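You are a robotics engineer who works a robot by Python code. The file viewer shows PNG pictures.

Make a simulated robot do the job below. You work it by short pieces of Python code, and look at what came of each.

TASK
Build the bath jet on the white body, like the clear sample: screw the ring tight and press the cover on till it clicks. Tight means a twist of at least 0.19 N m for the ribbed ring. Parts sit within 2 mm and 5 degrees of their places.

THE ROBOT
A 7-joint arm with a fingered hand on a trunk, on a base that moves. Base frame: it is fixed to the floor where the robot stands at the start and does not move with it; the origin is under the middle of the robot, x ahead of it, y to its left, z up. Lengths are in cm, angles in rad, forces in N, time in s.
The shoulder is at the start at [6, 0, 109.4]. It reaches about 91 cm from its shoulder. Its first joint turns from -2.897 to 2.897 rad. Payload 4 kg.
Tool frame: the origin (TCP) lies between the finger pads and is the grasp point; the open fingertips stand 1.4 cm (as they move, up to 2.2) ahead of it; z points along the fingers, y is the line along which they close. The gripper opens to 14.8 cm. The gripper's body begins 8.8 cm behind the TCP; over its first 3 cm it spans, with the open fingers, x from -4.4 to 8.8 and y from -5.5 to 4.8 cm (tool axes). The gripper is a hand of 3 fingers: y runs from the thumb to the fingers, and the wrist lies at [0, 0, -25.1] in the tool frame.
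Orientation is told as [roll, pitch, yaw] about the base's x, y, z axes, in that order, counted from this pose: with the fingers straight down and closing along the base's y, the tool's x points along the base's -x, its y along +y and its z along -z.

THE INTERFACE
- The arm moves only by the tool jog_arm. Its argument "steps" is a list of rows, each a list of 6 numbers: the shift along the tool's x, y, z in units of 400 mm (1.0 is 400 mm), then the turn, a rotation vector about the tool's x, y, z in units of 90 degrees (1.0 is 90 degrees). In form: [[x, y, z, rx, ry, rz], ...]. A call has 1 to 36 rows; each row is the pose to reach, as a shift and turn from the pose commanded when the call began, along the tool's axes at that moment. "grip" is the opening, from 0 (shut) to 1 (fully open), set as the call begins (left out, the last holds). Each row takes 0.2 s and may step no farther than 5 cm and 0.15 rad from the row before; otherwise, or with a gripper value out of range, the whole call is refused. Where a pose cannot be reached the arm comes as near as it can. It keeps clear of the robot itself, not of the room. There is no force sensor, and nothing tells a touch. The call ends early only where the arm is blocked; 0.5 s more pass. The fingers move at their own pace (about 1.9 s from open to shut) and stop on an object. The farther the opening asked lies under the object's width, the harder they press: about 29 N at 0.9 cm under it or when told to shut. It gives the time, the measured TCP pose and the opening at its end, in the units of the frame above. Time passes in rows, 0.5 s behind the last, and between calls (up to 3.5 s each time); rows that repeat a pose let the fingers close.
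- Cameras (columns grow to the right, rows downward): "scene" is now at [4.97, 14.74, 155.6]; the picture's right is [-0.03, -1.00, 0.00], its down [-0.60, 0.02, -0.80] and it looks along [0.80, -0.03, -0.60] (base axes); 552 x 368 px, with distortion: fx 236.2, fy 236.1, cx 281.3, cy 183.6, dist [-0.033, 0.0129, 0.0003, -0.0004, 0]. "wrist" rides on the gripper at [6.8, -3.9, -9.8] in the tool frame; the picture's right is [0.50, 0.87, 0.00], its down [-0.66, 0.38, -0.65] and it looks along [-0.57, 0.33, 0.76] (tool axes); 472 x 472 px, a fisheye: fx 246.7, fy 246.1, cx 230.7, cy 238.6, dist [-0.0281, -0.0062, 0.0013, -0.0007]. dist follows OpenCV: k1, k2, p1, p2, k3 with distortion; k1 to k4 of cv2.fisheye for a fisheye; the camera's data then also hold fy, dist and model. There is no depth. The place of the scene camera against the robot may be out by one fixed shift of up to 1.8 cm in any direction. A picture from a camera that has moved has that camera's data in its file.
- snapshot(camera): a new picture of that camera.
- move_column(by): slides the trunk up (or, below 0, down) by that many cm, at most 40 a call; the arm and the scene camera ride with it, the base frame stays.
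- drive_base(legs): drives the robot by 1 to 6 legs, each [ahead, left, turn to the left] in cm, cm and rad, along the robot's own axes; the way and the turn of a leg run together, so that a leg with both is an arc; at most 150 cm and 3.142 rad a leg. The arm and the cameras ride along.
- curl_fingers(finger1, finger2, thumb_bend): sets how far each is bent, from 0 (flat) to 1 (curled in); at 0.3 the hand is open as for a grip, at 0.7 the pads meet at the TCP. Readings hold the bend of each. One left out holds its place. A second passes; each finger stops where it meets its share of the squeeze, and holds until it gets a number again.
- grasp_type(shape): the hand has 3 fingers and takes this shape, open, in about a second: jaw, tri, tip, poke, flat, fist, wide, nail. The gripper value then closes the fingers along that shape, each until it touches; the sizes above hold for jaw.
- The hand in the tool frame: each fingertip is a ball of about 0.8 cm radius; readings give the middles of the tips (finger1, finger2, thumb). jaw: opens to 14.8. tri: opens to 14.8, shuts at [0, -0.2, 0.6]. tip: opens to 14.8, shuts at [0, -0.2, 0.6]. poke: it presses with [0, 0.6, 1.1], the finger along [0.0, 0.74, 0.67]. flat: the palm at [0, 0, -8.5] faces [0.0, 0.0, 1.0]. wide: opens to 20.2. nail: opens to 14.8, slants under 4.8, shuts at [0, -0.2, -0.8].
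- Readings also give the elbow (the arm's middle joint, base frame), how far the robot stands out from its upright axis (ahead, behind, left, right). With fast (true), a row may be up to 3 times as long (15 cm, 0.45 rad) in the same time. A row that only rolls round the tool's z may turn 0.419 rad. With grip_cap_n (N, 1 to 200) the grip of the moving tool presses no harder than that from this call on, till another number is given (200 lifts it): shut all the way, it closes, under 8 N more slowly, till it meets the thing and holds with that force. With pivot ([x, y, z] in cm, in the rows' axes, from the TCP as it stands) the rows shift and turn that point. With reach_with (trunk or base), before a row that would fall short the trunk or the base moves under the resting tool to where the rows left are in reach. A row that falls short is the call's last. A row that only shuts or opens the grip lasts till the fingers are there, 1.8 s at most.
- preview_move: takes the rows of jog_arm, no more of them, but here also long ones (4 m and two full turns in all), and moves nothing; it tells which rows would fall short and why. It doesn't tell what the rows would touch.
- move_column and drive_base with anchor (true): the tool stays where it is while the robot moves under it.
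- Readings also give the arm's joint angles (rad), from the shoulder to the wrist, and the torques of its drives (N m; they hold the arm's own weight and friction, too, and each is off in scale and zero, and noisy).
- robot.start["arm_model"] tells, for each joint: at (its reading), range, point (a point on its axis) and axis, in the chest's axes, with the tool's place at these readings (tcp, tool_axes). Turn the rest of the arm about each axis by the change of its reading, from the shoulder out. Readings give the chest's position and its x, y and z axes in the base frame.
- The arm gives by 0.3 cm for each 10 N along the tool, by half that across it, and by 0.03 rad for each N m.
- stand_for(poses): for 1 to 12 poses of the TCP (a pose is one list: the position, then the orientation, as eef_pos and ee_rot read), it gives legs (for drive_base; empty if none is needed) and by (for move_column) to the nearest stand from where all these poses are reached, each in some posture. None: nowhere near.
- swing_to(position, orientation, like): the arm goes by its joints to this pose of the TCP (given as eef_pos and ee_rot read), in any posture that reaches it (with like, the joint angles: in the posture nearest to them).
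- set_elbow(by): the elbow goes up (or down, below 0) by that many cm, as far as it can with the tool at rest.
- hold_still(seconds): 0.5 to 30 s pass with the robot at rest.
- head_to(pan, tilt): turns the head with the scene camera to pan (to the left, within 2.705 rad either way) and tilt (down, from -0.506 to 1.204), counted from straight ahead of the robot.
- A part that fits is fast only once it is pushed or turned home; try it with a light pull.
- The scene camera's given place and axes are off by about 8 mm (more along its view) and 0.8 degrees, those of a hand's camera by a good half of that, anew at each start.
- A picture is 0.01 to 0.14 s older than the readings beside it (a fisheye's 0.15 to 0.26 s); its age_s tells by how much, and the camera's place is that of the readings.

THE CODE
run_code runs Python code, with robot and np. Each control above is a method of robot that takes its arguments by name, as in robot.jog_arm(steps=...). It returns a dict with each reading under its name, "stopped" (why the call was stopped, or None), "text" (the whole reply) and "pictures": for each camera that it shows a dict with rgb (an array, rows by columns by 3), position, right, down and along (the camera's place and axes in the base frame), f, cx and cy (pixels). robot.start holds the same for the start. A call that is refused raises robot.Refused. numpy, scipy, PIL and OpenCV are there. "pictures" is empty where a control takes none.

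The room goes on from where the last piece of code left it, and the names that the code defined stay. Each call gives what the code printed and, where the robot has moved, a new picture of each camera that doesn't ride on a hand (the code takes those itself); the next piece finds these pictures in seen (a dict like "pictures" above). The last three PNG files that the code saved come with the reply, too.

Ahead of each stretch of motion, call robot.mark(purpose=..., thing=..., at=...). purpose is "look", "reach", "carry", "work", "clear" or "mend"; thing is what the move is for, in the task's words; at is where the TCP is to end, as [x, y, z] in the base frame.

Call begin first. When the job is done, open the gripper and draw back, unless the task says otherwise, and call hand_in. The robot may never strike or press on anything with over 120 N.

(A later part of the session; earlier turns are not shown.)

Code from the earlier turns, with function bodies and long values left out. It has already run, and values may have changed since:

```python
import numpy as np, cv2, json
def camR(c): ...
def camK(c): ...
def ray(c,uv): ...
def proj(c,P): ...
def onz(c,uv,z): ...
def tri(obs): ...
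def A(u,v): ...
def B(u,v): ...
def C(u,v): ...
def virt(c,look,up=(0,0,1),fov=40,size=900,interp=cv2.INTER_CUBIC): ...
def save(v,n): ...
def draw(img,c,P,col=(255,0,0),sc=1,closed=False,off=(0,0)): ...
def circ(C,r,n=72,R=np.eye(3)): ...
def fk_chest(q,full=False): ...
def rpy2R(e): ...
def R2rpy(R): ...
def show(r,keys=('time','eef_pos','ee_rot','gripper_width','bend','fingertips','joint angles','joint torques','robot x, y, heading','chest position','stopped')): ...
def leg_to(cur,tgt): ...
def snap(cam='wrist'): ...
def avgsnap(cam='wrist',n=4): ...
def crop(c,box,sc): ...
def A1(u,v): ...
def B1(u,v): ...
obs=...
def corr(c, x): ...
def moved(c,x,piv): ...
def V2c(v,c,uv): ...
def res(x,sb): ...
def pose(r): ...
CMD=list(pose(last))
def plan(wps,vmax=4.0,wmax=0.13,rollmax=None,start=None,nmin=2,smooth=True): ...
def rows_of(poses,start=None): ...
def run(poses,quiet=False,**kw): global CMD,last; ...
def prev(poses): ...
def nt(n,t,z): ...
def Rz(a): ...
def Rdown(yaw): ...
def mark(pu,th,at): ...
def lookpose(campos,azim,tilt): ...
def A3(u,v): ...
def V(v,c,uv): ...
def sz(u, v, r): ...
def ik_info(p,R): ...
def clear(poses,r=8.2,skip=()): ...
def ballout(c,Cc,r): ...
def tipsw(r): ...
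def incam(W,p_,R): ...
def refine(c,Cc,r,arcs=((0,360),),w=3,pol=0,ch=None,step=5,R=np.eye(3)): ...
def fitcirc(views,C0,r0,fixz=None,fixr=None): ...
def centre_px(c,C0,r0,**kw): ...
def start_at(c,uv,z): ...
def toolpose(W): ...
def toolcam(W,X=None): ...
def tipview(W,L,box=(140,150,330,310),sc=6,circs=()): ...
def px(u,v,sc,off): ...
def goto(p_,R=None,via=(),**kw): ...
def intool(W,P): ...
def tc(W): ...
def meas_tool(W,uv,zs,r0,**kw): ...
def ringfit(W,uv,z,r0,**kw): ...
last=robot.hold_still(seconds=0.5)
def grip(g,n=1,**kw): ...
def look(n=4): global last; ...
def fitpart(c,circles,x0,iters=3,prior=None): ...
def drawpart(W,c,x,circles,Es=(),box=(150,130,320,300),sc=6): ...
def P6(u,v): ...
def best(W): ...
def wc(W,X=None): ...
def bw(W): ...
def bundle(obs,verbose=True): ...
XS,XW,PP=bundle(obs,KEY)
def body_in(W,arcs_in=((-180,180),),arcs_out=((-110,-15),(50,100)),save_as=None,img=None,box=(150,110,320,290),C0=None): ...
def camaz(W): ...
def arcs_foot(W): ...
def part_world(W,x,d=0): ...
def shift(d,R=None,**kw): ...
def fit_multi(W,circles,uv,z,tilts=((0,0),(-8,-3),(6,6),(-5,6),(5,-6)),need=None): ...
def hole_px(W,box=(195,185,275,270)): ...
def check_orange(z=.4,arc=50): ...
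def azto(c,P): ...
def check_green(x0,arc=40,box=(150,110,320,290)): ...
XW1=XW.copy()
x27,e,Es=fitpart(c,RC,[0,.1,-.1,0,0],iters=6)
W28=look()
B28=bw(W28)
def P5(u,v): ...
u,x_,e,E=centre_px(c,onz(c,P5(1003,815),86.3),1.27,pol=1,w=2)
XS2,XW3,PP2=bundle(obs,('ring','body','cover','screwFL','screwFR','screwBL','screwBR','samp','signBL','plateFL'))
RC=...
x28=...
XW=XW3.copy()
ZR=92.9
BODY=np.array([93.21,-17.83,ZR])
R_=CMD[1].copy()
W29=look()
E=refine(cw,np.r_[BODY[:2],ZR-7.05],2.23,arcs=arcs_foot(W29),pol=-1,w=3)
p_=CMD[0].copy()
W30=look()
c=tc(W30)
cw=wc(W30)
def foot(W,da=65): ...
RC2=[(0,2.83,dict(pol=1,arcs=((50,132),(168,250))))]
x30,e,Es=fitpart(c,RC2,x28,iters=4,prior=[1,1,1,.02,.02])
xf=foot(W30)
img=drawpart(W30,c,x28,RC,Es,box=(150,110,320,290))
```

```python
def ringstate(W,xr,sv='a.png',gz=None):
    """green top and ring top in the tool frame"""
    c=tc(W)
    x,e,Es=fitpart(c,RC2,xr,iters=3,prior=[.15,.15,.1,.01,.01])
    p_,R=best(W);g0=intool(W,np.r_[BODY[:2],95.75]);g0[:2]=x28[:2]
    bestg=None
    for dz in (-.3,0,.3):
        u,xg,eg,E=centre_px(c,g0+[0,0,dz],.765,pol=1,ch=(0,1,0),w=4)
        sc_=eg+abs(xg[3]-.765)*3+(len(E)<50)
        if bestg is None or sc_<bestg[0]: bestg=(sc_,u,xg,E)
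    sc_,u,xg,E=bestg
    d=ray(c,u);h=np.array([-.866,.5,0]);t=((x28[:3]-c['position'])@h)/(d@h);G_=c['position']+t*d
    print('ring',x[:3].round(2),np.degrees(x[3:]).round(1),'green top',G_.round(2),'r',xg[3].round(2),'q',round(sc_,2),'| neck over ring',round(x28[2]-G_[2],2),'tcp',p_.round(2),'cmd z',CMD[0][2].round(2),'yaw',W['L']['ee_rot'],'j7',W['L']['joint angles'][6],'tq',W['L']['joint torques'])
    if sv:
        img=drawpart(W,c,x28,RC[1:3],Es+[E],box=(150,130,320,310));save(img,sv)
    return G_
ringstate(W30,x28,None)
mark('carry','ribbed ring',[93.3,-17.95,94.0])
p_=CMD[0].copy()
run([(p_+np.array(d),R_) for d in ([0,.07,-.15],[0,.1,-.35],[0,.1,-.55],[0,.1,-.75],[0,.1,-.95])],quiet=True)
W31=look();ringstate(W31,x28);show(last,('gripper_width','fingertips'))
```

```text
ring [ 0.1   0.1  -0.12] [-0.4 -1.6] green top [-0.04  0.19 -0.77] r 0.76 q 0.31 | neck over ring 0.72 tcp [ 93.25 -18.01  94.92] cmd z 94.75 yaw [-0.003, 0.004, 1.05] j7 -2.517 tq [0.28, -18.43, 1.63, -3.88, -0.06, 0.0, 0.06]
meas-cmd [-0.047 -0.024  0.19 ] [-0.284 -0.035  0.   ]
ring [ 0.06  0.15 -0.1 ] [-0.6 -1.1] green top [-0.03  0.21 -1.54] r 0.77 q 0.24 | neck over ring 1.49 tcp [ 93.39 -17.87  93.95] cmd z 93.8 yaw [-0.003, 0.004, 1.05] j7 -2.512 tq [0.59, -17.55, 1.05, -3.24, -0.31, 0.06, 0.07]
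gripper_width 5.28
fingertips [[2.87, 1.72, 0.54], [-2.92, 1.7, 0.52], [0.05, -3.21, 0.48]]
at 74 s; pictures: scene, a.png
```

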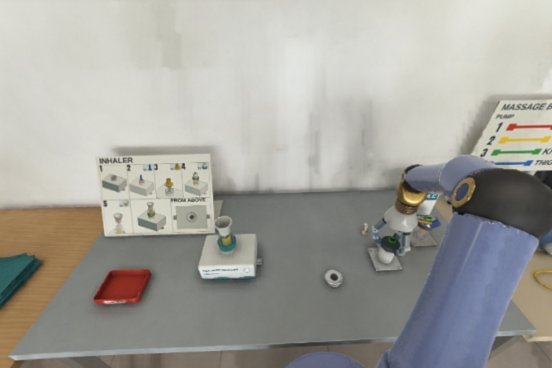

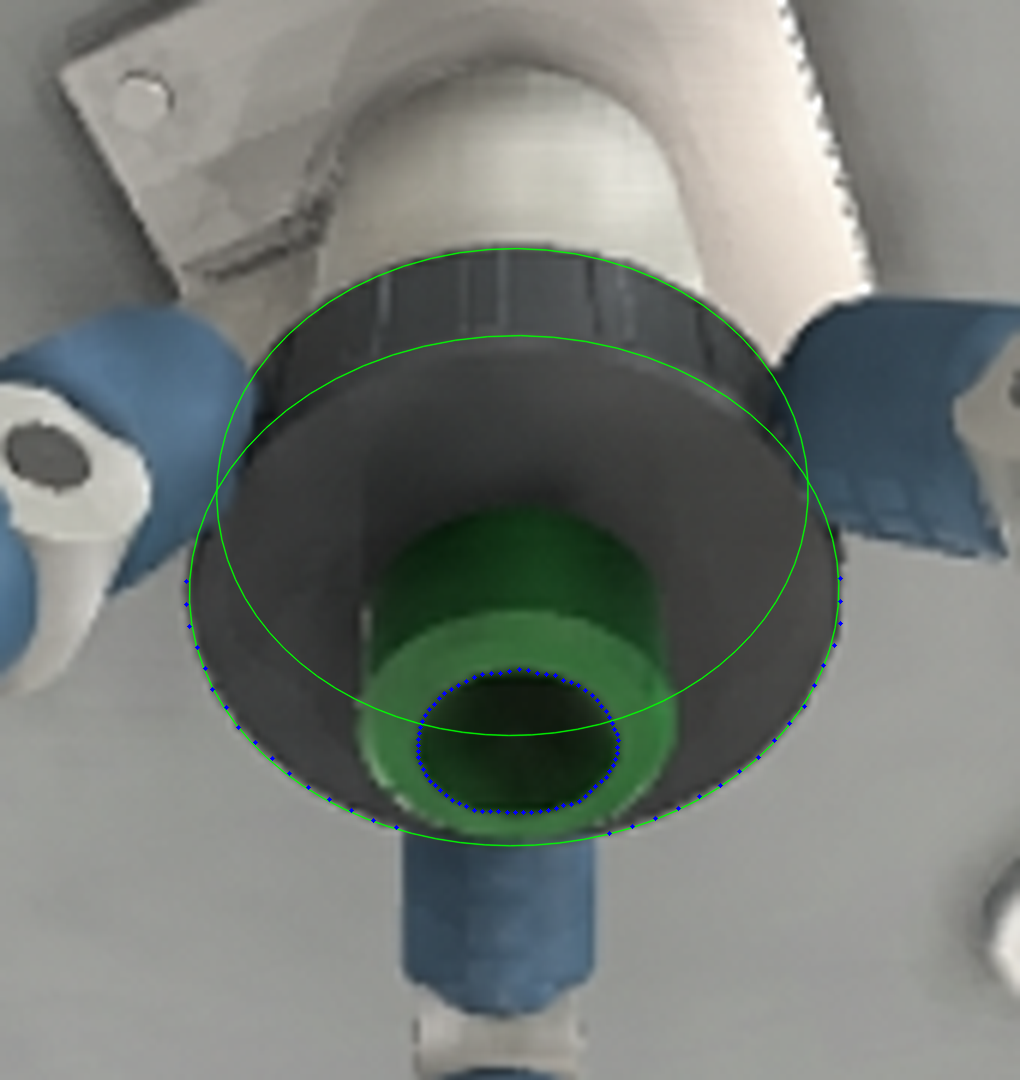

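```python
PIV=np.array([0.0,0.14,0])
def screw(ang,feed,dxy=(0,0),step=0.14):
    p0,Rs=CMD[0].copy(),CMD[1].copy();c0=p0+Rs@PIV
    n=int(np.ceil(abs(ang)/step))+1
    w_=np.ones(n);w_[0]=w_[-1]=.5;u=np.cumsum(w_)/w_.sum()
    ps=[]
    for f in u:
        R=Rz(-ang*f)@Rs;ps.append((c0+np.array([dxy[0]*min(1,4*f),dxy[1]*min(1,4*f),-feed*f])-R@PIV,R))
    return run(ps,quiet=True)
mark('work','ribbed ring',[93.3,-17.9,93.5])
screw(2.2,0.17)
W32=look();ringstate(W32,x28);show(last,('gripper_width','fingertips'))
```

```text
meas-cmd [-0.127 -0.137  0.29 ] [-0.134 -0.122 -0.115]
ring [ 0.02  0.19 -0.1 ] [-0.3 -0.7] green top [-0.04  0.19 -1.76] r 0.77 q 0.26 | neck over ring 1.71 tcp [ 93.03 -17.89  93.94] cmd z 93.63 yaw [0.001, -0.003, -1.153] j7 -0.569 tq [-0.38, -15.65, -0.2, -1.85, 0.18, 1.33, 0.1]
gripper_width 5.19
fingertips [[2.87, 1.72, 0.54], [-2.92, 1.7, 0.52], [0.05, -3.21, 0.48]]
at 78 s; pictures: scene, a.png
```

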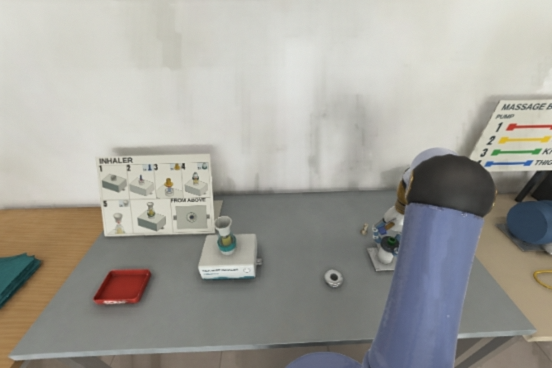

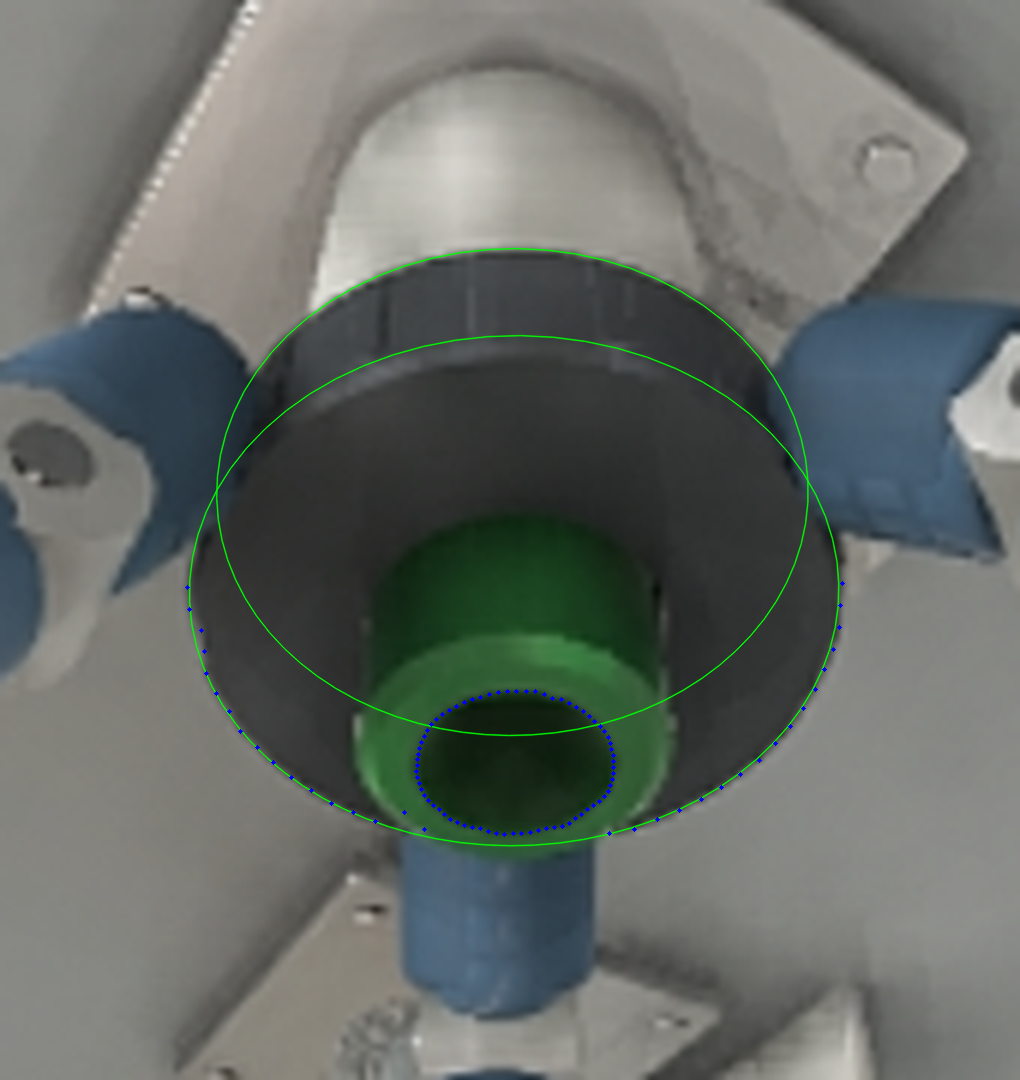

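```python
ps=[(CMD[0],Rz(-a_)@CMD[1]) for a_ in np.linspace(.2,3.2,16)];prev(ps)
screw(3.15,0.17,dxy=(.12,0))
W33=look();ringstate(W33,x28);show(last,('gripper_width','fingertips','joint angles'))
```

```text
every row is in reach
fingertips at the last pose, as now bent (base frame): [[92.5, -21.2, 93.3], [90.5, -15.8, 93.3], [96.1, -16.7, 93.3]]
meas-cmd [-0.253 -0.11   0.49 ] [ 0.166 -0.24  -0.412]
ring [-0.02  0.13 -0.09] [-1.6 -0.6] green top [-0.02  0.22 -1.79] r 0.76 q 0.28 | neck over ring 1.74 tcp [ 93.26 -17.76  93.83] cmd z 93.46 yaw [-0.005, -0.001, 1.976] j7 2.204 tq [1.1, -16.3, -4.03, -3.02, -0.29, -0.58, 0.12]
gripper_width 5.28
fingertips [[2.87, 1.72, 0.54], [-2.92, 1.7, 0.52], [0.05, -3.21, 0.48]]
joint angles [-0.058, 0.752, -0.808, 1.6, 0.611, 1.052, 2.204]
at 84 s; pictures: scene, a.png
```

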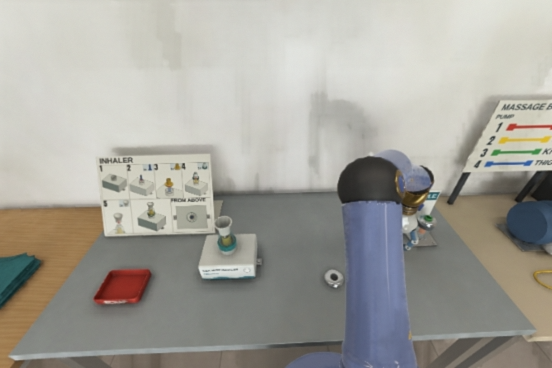

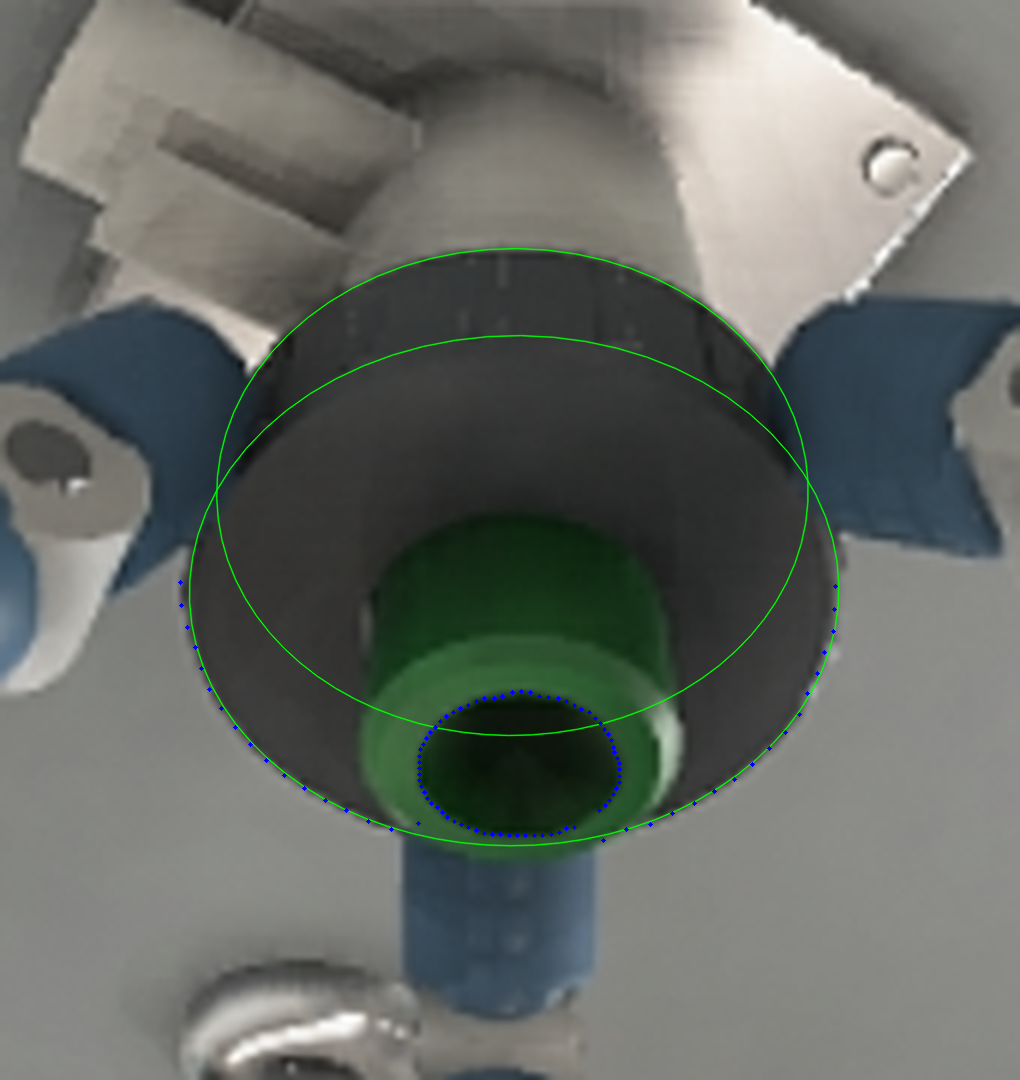

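```python
screw(0.7,0.0)
W34=look();ringstate(W34,x28);show(last,('gripper_width','fingertips','joint angles'))
save(np.vstack([np.hstack([crop(W,(0,0,472,472),1) for W in (W31,W32)]),np.hstack([crop(W,(0,0,472,472),1) for W in (W33,W34)])]).repeat(2,0).repeat(2,1)[:,:],'b.png')
```

```text
meas-cmd [-0.149 -0.014  0.31 ] [ 0.055 -0.016 -0.125]
ring [ 0.06  0.18 -0.13] [-0.9 -1.1] green top [-0.    0.25 -1.81] r 0.78 q 0.3 | neck over ring 1.76 tcp [ 93.41 -17.82  93.8 ] cmd z 93.46 yaw [0.0, -0.001, 1.281] j7 2.826 tq [-0.08, -16.7, -3.91, -3.17, 0.5, -0.61, 0.11]
gripper_width 5.28
fingertips [[2.87, 1.72, 0.54], [-2.92, 1.7, 0.52], [0.0, -3.08, 0.47]]
joint angles [-0.133, 0.822, -0.946, 1.593, 0.726, 1.112, 2.826]
at 86 s; pictures: scene, a.png, b.png
```

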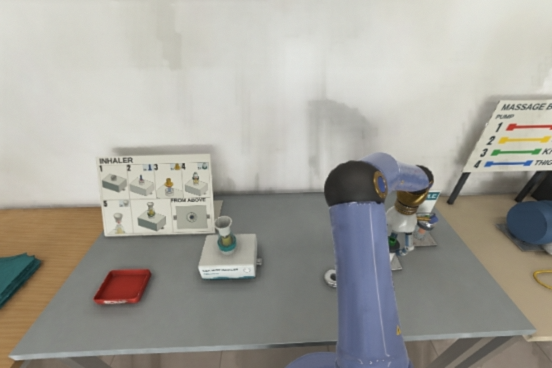

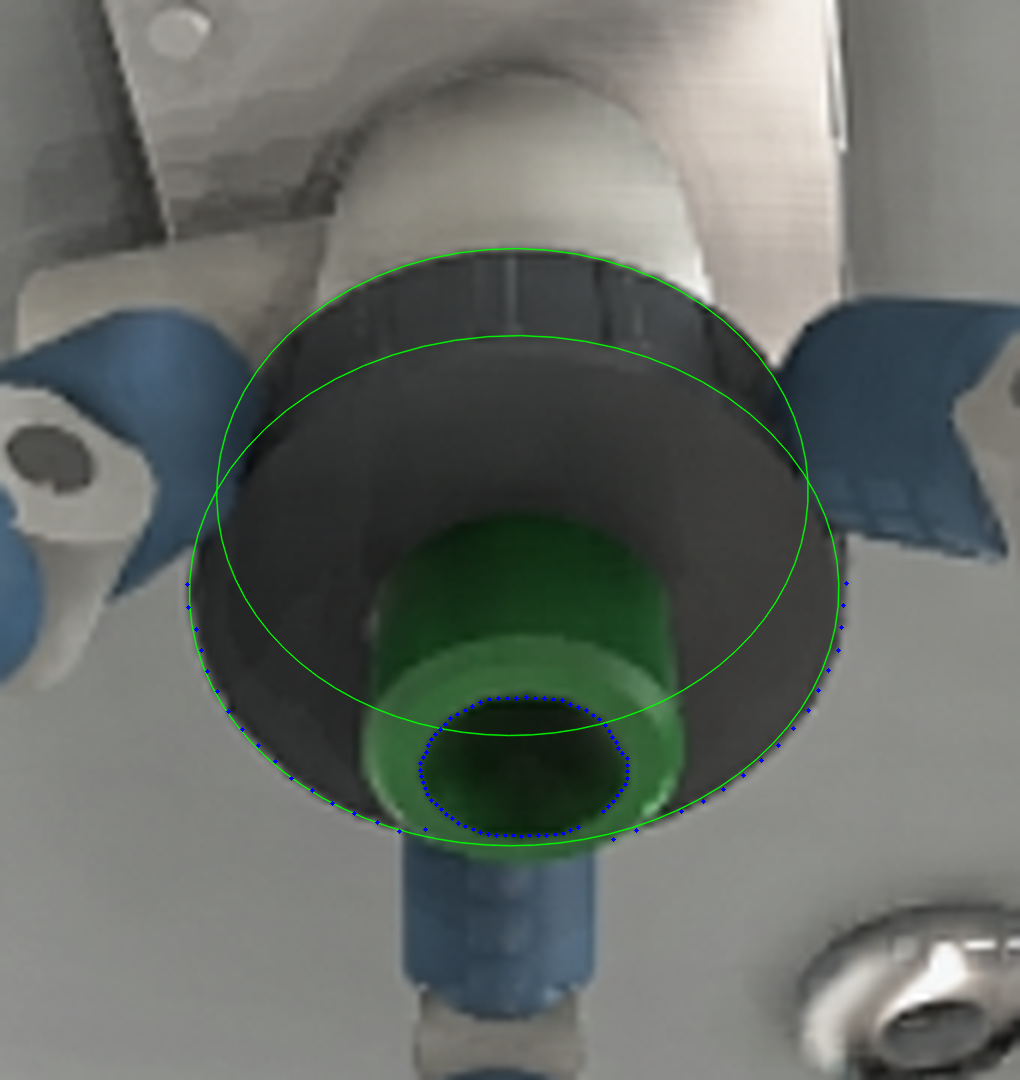

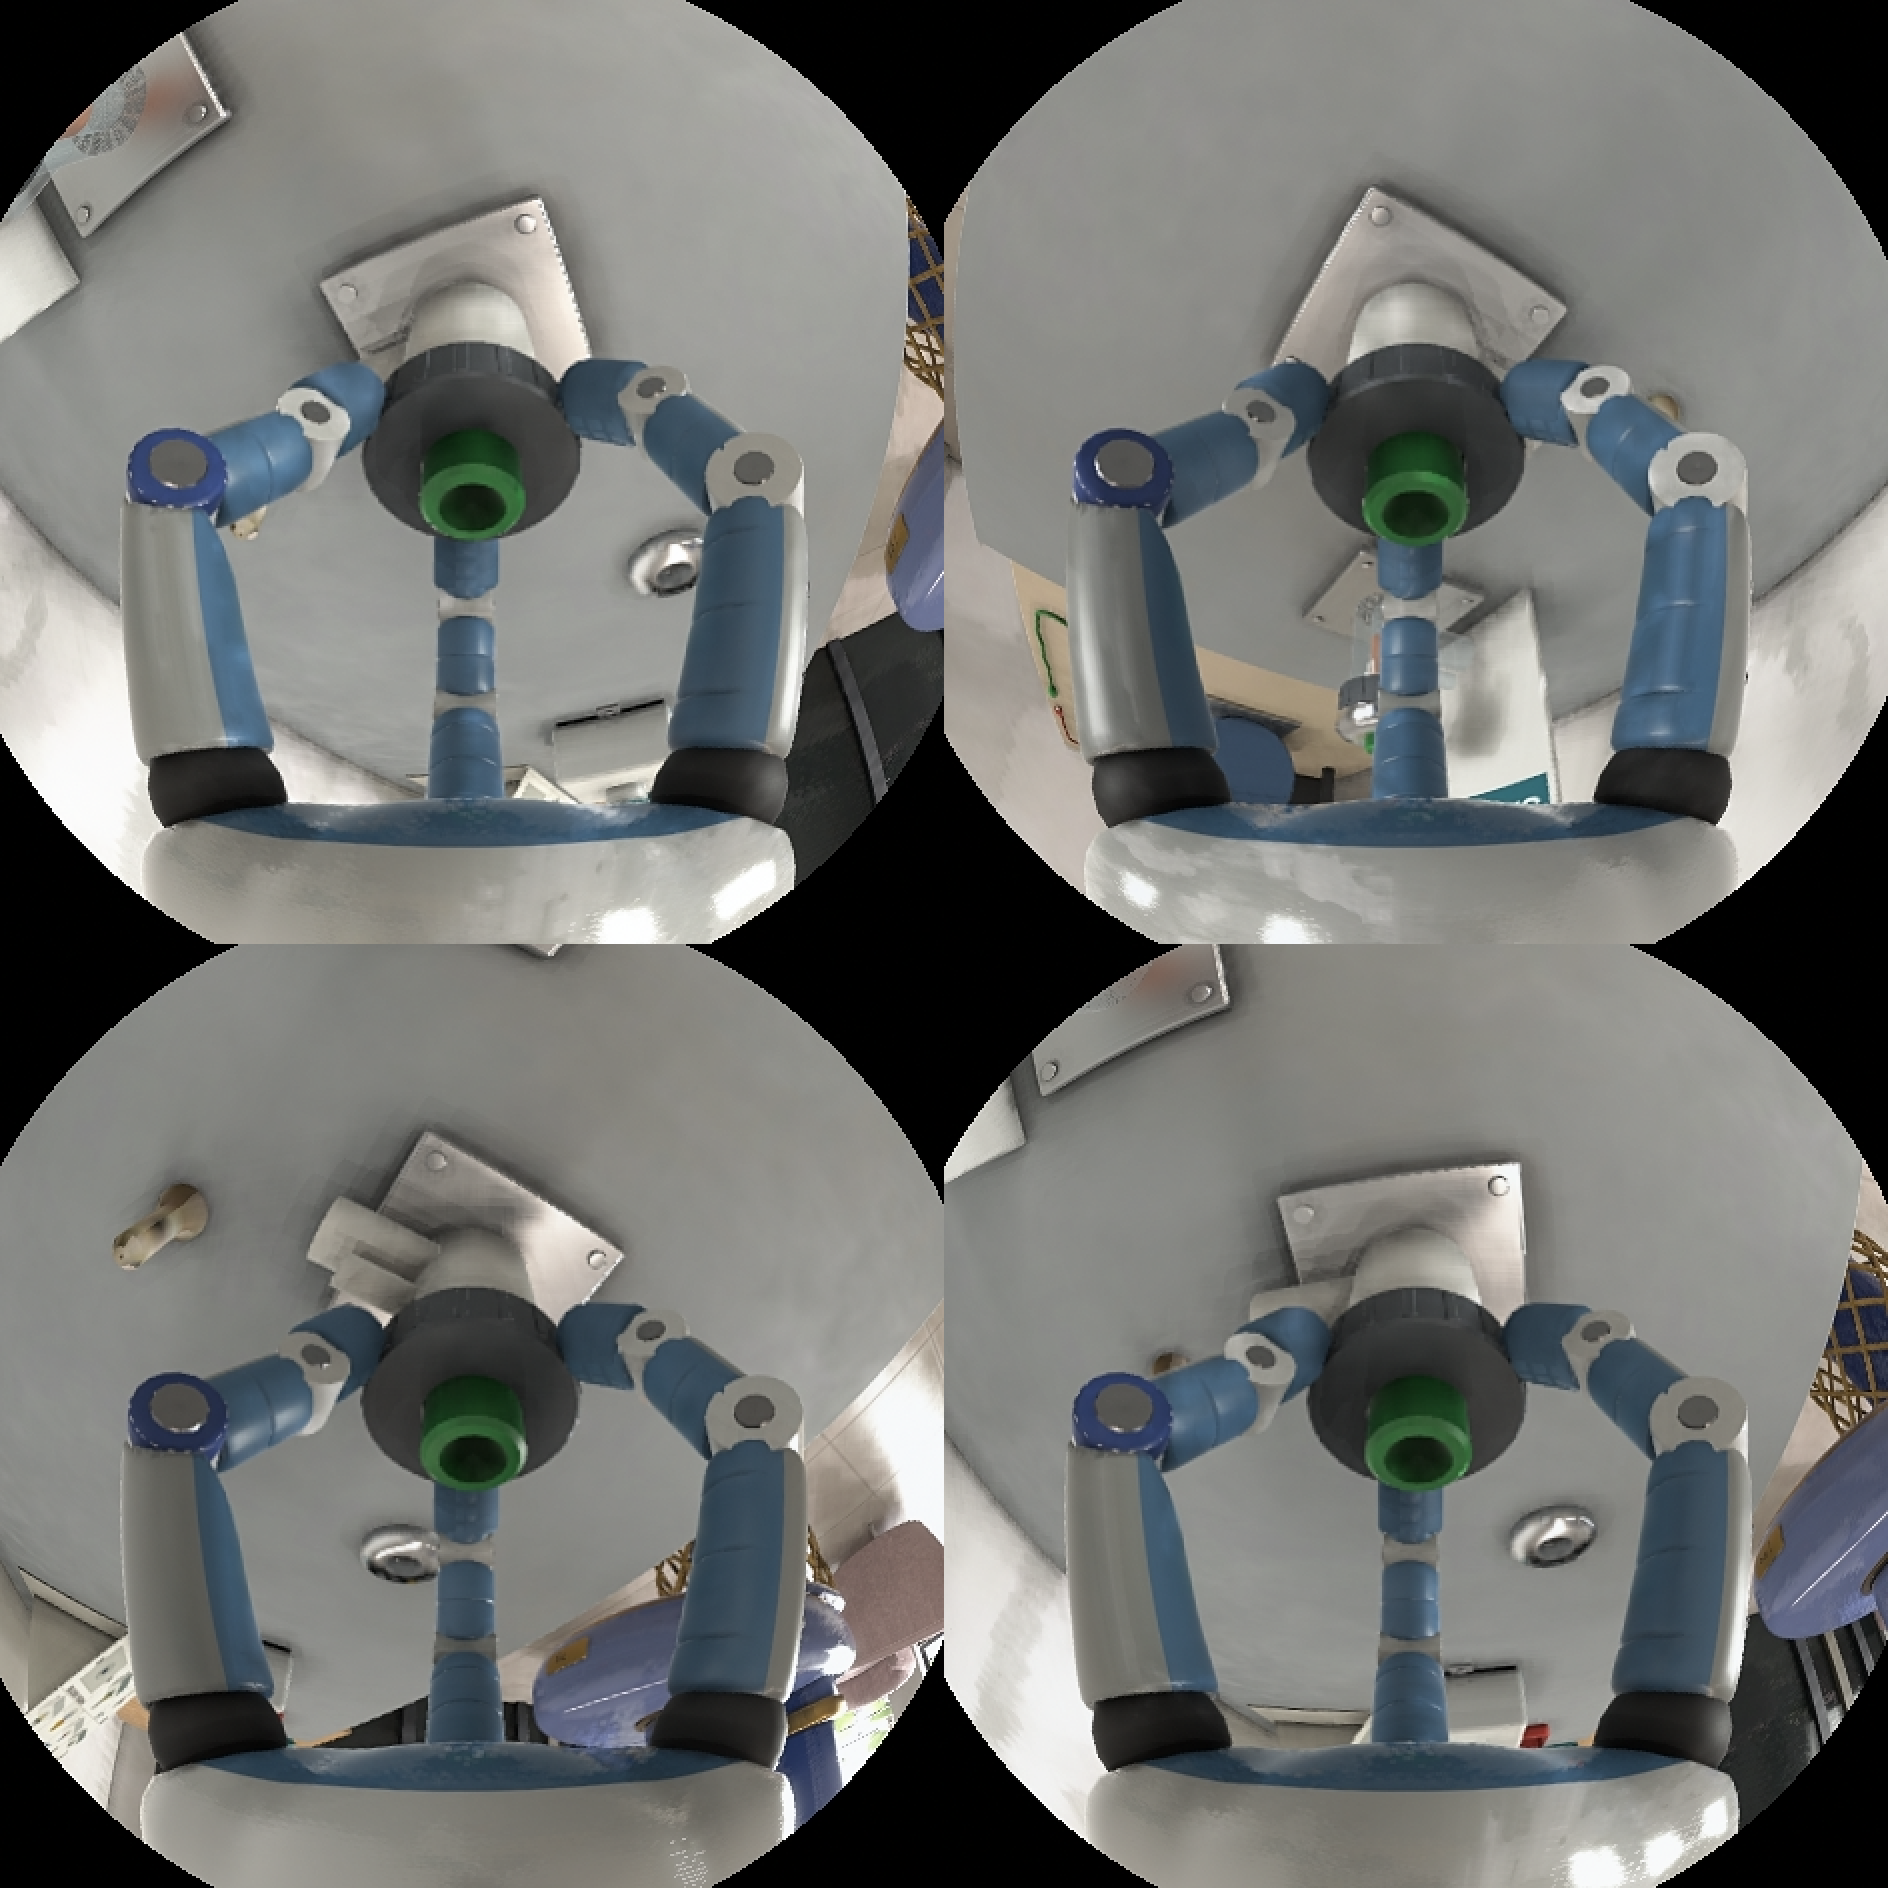

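```python
def unwind(ang,op=7.0):
    p0,Rs=CMD[0].copy(),CMD[1].copy()
    n=int(np.ceil(ang/0.40))+1;w_=np.ones(n);w_[0]=w_[-1]=.5;u=np.cumsum(w_)/w_.sum()
    steps=[[0,0,0,0,0,0]]+[[0,0,0,0,0,float(-ang*f/(np.pi/2))] for f in u]
    return steps,(p0,Rz(ang)@Rs)
steps,end=unwind(6.25)
print(robot.preview_move(steps=steps)['text'])
mark('work','ribbed ring',[93.3,-17.9,93.6])
last=robot.jog_arm(steps=steps,grip=7/14.8);show(last)
if not last['stopped']: CMD=[end[0],end[1]]
W35=look();ringstate(W35,x28)
```

```text
every row is in reach
fingertips at the last pose, as now bent (base frame): [[90.9, -20.1, 93.1], [92.8, -14.6, 93.1], [96.4, -18.8, 93.1]]
time 91.2
eef_pos [93.43, -17.9, 93.63]
ee_rot [-0.006, -0.001, 1.253]
gripper_width 7.0
bend [0.51, 0.51, 0.52]
fingertips [[3.68, 2.19, 0.52], [-3.76, 2.25, 0.46], [0.03, -4.33, 0.53]]
joint angles [0.824, 0.654, 0.482, 1.599, -0.349, 0.969, -2.658]
joint torques [0.21, -18.53, 2.06, -3.55, 0.08, -0.09, 0.04]
robot x, y, heading [37.57, -15.94, 0.398]
chest position [37.62, -15.51, 109.34]
stopped None
ring [ 0.09  0.24 -0.23] [-0.4 -0.9] green top [ 0.02  0.28 -1.89] r 0.78 q 0.23 | neck over ring 1.84 tcp [ 93.41 -17.84  93.7 ] cmd z 93.46 yaw [-0.006, -0.001, 1.252] j7 -2.658 tq [-0.14, -18.28, 2.09, -3.5, -0.01, -0.02, 0.08]
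at 92 s; pictures: scene, a.png
```

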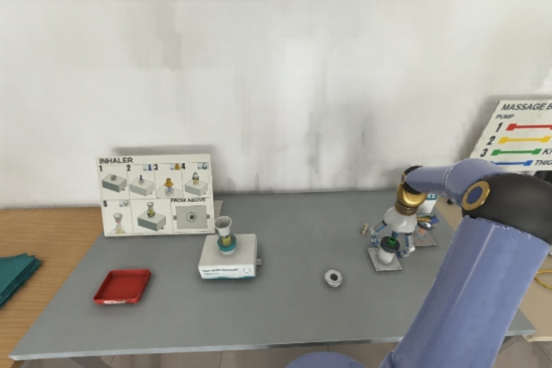

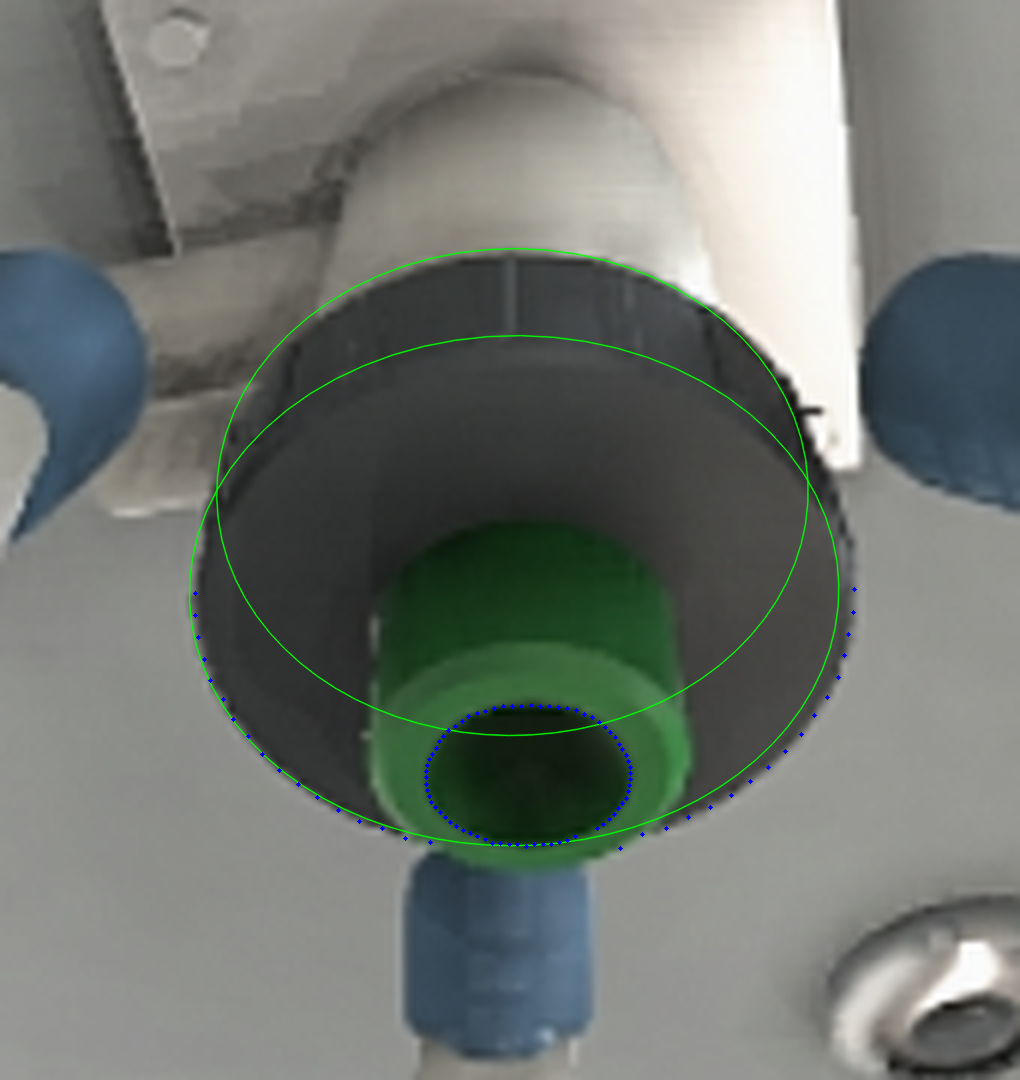

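```python
def neck_over(W,xr=None):
    c=tc(W);h=np.array([-.866,.5,0])
    def onplane(u): d=ray(c,u);return c['position']+d*((x28[:3]-c['position'])@h)/(d@h)
    x=np.r_[(x28 if xr is None else xr)[:3],2.83]
    for i in range(3):
        E=np.vstack([refine(c,x[:3],x[3],pol=1,arcs=((50,115),(185,250)),w=4)])
        x,e=fitcirc([(c,E)],x[:3],2.83,fixr=2.83,fixz=x[2]);P=onplane(proj(c,x[:3]));x[:3]=P
    bestg=None
    for dz in (-1.5,-1.8,-2.1,-2.4):
        u,xg,eg,E=centre_px(c,P+[0,0,dz],.765,pol=1,ch=(0,1,0),w=3)
        sc_=eg+abs(xg[3]-.765)*3+(len(E)<60)
        if bestg is None or sc_<bestg[0]: bestg=(sc_,u)
    G_=onplane(bestg[1]);return round(P[2]-G_[2],2),P.round(2)
print([neck_over(W) for W in (W31,W32,W33,W34,W35)])
run([(CMD[0]+[-.08,0,0],CMD[1])],quiet=True,grip=0)
grip(0,quiet=True)
screw(3.0,0.22)
W36=look();ringstate(W36,x28);print(neck_over(W36));show(last,('gripper_width','fingertips','joint angles'))
```

```text
[(np.float64(1.48), array([-0.03,  0.2 , -0.06])), (np.float64(1.66), array([-0.03,  0.21, -0.1 ])), (np.float64(1.68), array([-0.04,  0.18, -0.11])), (np.float64(1.69), array([-0.01,  0.23, -0.11])), (np.float64(1.67), array([ 0.01,  0.28, -0.22]))]
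meas-cmd [-0.029 -0.104  0.1  ] [-0.018 -0.236  0.114]
meas-cmd [-0.019 -0.104  0.1  ] [-0.054 -0.344  0.114]
meas-cmd [-0.219 -0.023  0.27 ] [-0.01  -0.056  0.172]
ring [ 0.01  0.12 -0.34] [-1.  -1.6] green top [-0.05  0.17 -2.23] r 0.77 q 0.25 | neck over ring 2.18 tcp [ 93.07 -17.8   93.47] cmd z 93.24 yaw [0.001, 0.0, -1.747] j7 -0.024 tq [-0.35, -16.72, -0.63, -3.21, 0.17, 0.06, 0.06]
(np.float64(1.85), array([-0.05,  0.16, -0.38]))
gripper_width 5.06
fingertips [[2.9, 1.71, 0.58], [-3.06, 1.66, 0.66], [-0.05, -3.27, 0.54]]
joint angles [0.34, 0.613, -0.202, 1.611, 0.145, 0.934, -0.024]
at 99 s; pictures: scene, a.png
```

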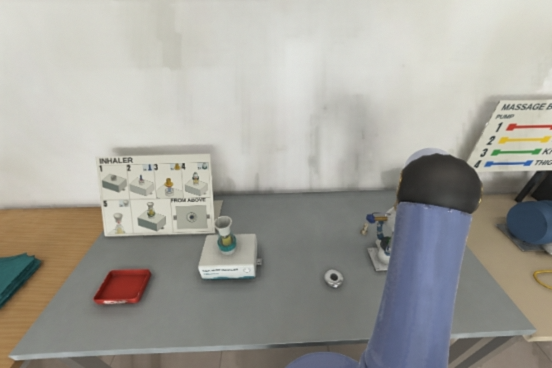

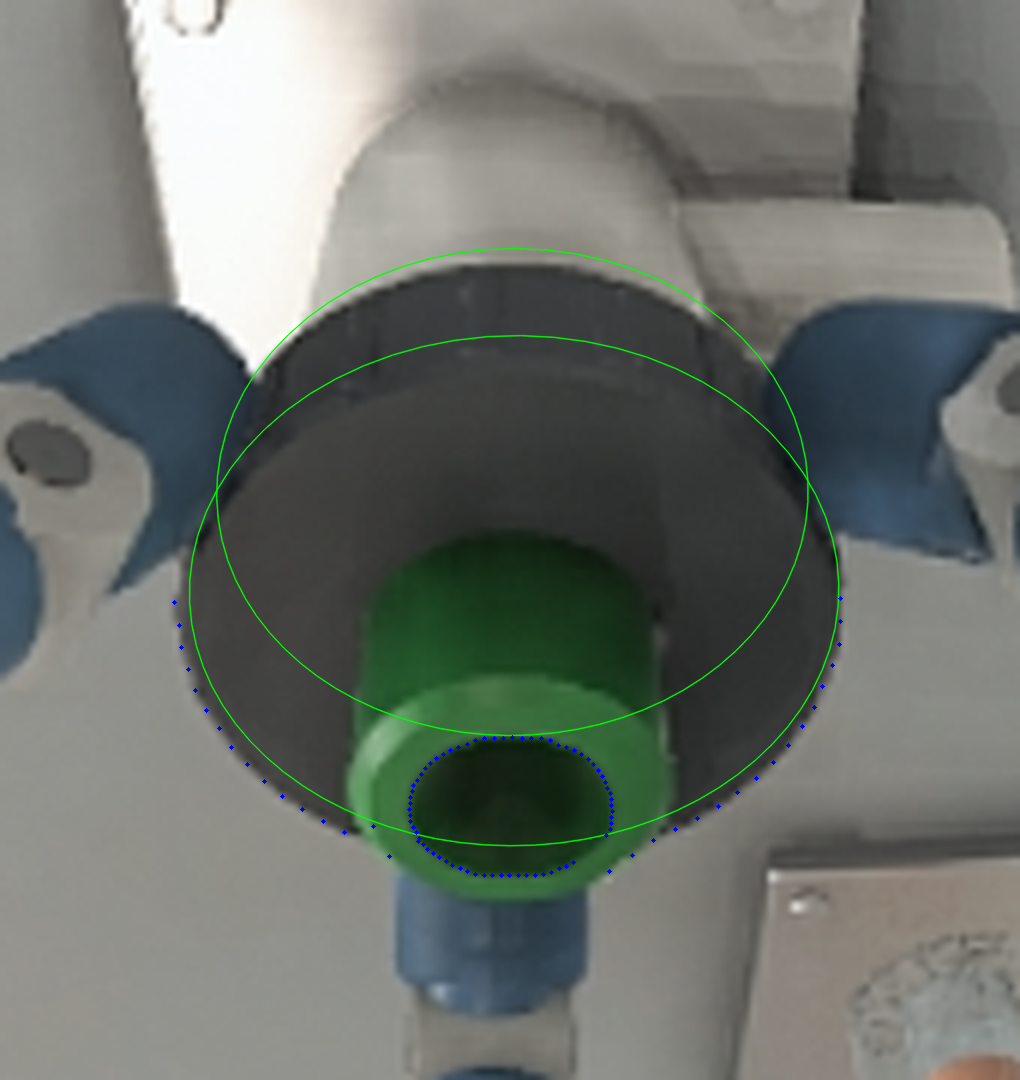

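```python
screw(3.2,0.08,dxy=(.08,0))
W37=look();ringstate(W37,x28);print(neck_over(W37,np.r_[0,.2,-.35]));show(last,('gripper_width','fingertips','joint angles'))
```

```text
meas-cmd [-0.143 -0.165  0.19 ] [-0.221 -0.182 -0.182]
ring [-0.05  0.24 -0.29] [-0.9 -1.1] green top [-0.01  0.24 -2.26] r 0.78 q 0.3 | neck over ring 2.21 tcp [ 93.37 -17.89  93.37] cmd z 93.16 yaw [-0.004, 0.003, 1.332] j7 2.777 tq [-0.07, -17.94, -4.25, -3.13, 0.2, -0.09, 0.07]
(np.float64(1.9), array([-0.02,  0.23, -0.35]))
gripper_width 5.09
fingertips [[2.9, 1.71, 0.58], [-2.91, 1.7, 0.45], [-0.06, -3.12, 0.48]]
joint angles [-0.127, 0.819, -0.93, 1.604, 0.721, 1.089, 2.777]
at 105 s; pictures: scene, a.png
```

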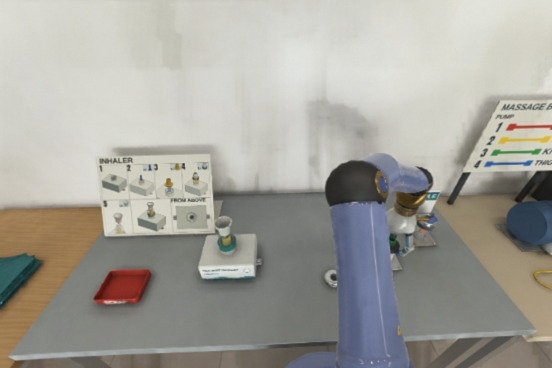

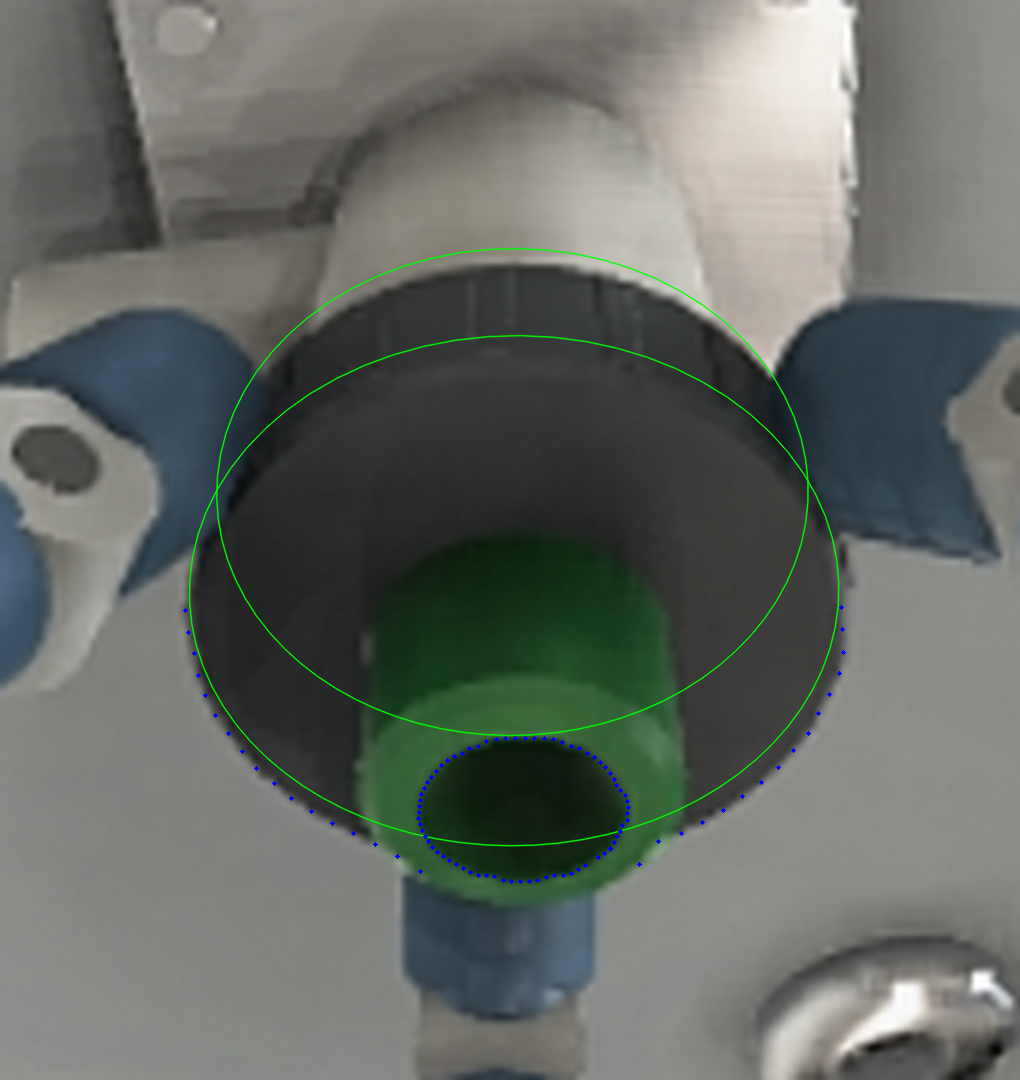

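```python
def regrip(ang=6.25):
    global last,CMD
    steps,end=unwind(ang)
    last=robot.jog_arm(steps=steps,grip=6.8/14.8)
    assert not last['stopped'],last['text']
    CMD=[end[0],end[1]];print('j7',last['joint angles'][6],last['eef_pos'],last['joint torques'])
    grip(0,quiet=True)
mark('work','ribbed ring',[93.3,-17.9,93.2])
regrip(6.25)
Wa=avgsnap()
screw(3.0,0.1,dxy=(-.08,0))
W38=look();ringstate(W38,x28,None);print(neck_over(W38,np.r_[0,.2,-.4]));show(last,('gripper_width','fingertips','joint angles'))
def ribs(*Ws): save(np.vstack([cv2.convertScaleAbs(crop(W,(180,160,295,210),9),alpha=2.2,beta=-60) for W in Ws]),'a.png')
ribs(Wa,W38)
```

```text
j7 -2.697 [93.49, -17.94, 93.46] [0.68, -18.64, 2.55, -3.56, -0.09, 0.05, 0.05]
meas-cmd [-0.113 -0.175  0.26 ] [0.126 0.025 0.115]
meas-cmd [-0.179 -0.071  0.04 ] [ 0.05  -0.064  0.115]
ring [ 0.01  0.18 -0.41] [-1.3 -2. ] green top [-0.02  0.21 -2.53] r 0.77 q 0.32 | neck over ring 2.48 tcp [ 92.98 -17.83  93.15] cmd z 93.06 yaw [0.001, 0.001, -1.698] j7 -0.065 tq [-0.22, -18.8, -0.66, -4.54, 0.37, -0.8, 0.09]
(np.float64(2.1), array([-0.03,  0.21, -0.44]))
gripper_width 5.04
fingertips [[2.93, 1.63, 0.61], [-2.98, 1.72, 0.59], [0.01, -3.1, 0.5]]
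joint angles [0.353, 0.614, -0.185, 1.616, 0.134, 0.923, -0.065]
at 117 s; pictures: scene, a.png
```

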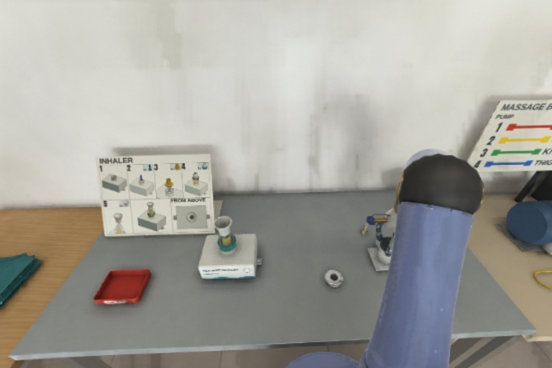

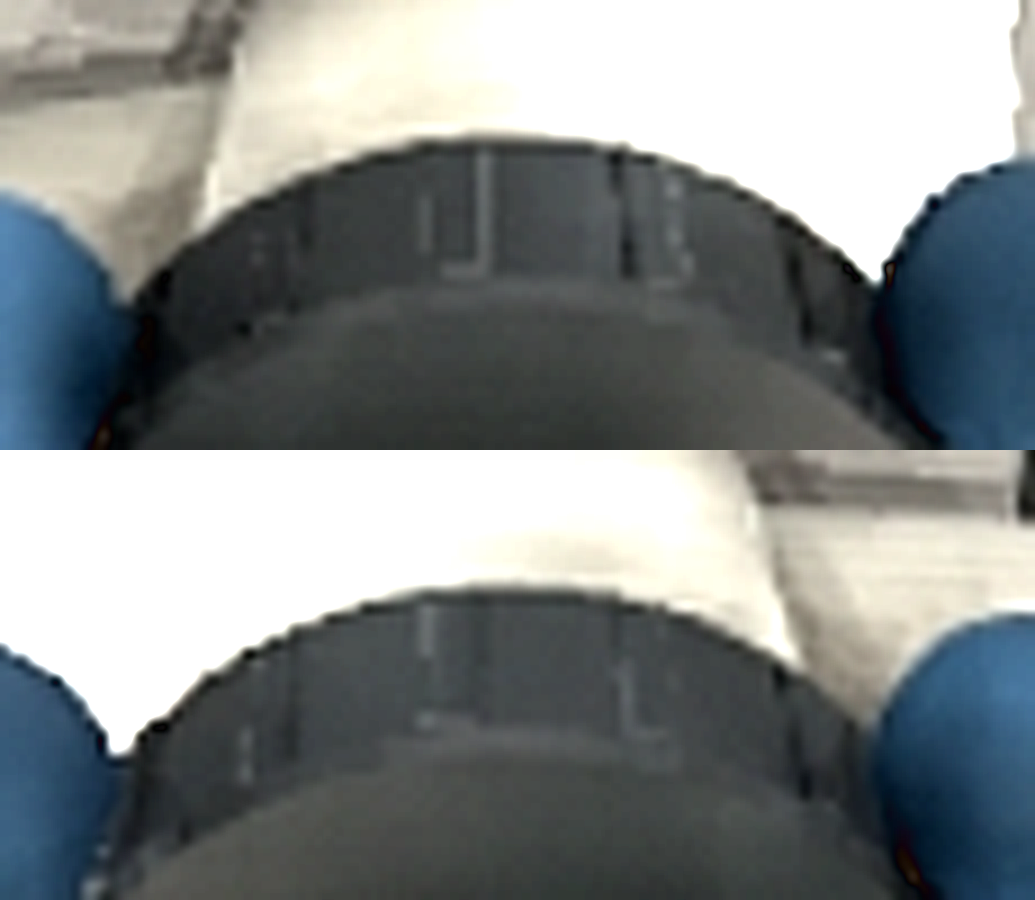

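```python
def screw(ang,feed,dxy=(0,0),step=0.14,**kw):
    p0,Rs=CMD[0].copy(),CMD[1].copy();c0=p0+Rs@PIV
    n=int(np.ceil(abs(ang)/step))+1
    w_=np.ones(n);w_[0]=w_[-1]=.5;u=np.cumsum(w_)/w_.sum()
    ps=[]
    for f in u:
        R=Rz(-ang*f)@Rs;ps.append((c0+np.array([dxy[0]*min(1,4*f),dxy[1]*min(1,4*f),-feed*f])-R@PIV,R))
    return run(ps,quiet=True,**kw)
for k in range(4):
    screw(0.8,0.04,**(dict(grip=0,grip_cap_n=10) if k==0 else {}))
    print(k,'j7',last['joint angles'][6],'tq',last['joint torques'])
    if last['stopped'] or last['joint torques'][6]>0.2: break
W39=look();ringstate(W39,x28,None);print(neck_over(W39,np.r_[0,.2,-.4]));show(last,('gripper_width','fingertips','joint angles'))
ribs(W38,W39)
```

```text
meas-cmd [-0.234 -0.045  0.02 ] [-0.103 -0.149 -0.057]
0 j7 0.628 tq [1.25, -17.97, -3.41, -4.19, -0.47, -0.66, 0.08]
meas-cmd [-0.11  -0.061  0.12 ] [ 0.113 -0.018 -0.011]
1 j7 1.326 tq [1.87, -16.37, -3.66, -2.66, -0.75, -0.08, 0.12]
meas-cmd [-0.132 -0.063  0.28 ] [ 0.179 -0.155 -0.011]
2 j7 2.025 tq [0.68, -16.52, -4.07, -2.52, -0.56, 0.5, 0.13]
meas-cmd [-0.025 -0.127  0.17 ] [ 0.183 -0.268  0.218]
3 j7 2.726 tq [0.41, -16.44, -4.27, -2.1, -0.38, 0.81, 0.24]
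ring [ 0.    0.2  -0.41] [-1.2 -1.1] green top [-0.01  0.24 -2.55] r 0.76 q 0.25 | neck over ring 2.5 tcp [ 93.35 -17.89  93.04] cmd z 92.9 yaw [-0.004, -0.004, 1.389] j7 2.726 tq [0.53, -16.84, -4.19, -1.96, -0.41, 0.65, 0.19]
(np.float64(2.11), array([-0.02,  0.22, -0.44]))
gripper_width 5.14
fingertips [[2.99, 1.71, 0.6], [-3.03, 1.83, 0.6], [0.08, -3.22, 0.49]]
joint angles [-0.113, 0.813, -0.909, 1.606, 0.712, 1.079, 2.726]
at 125 s; pictures: scene, a.png
```

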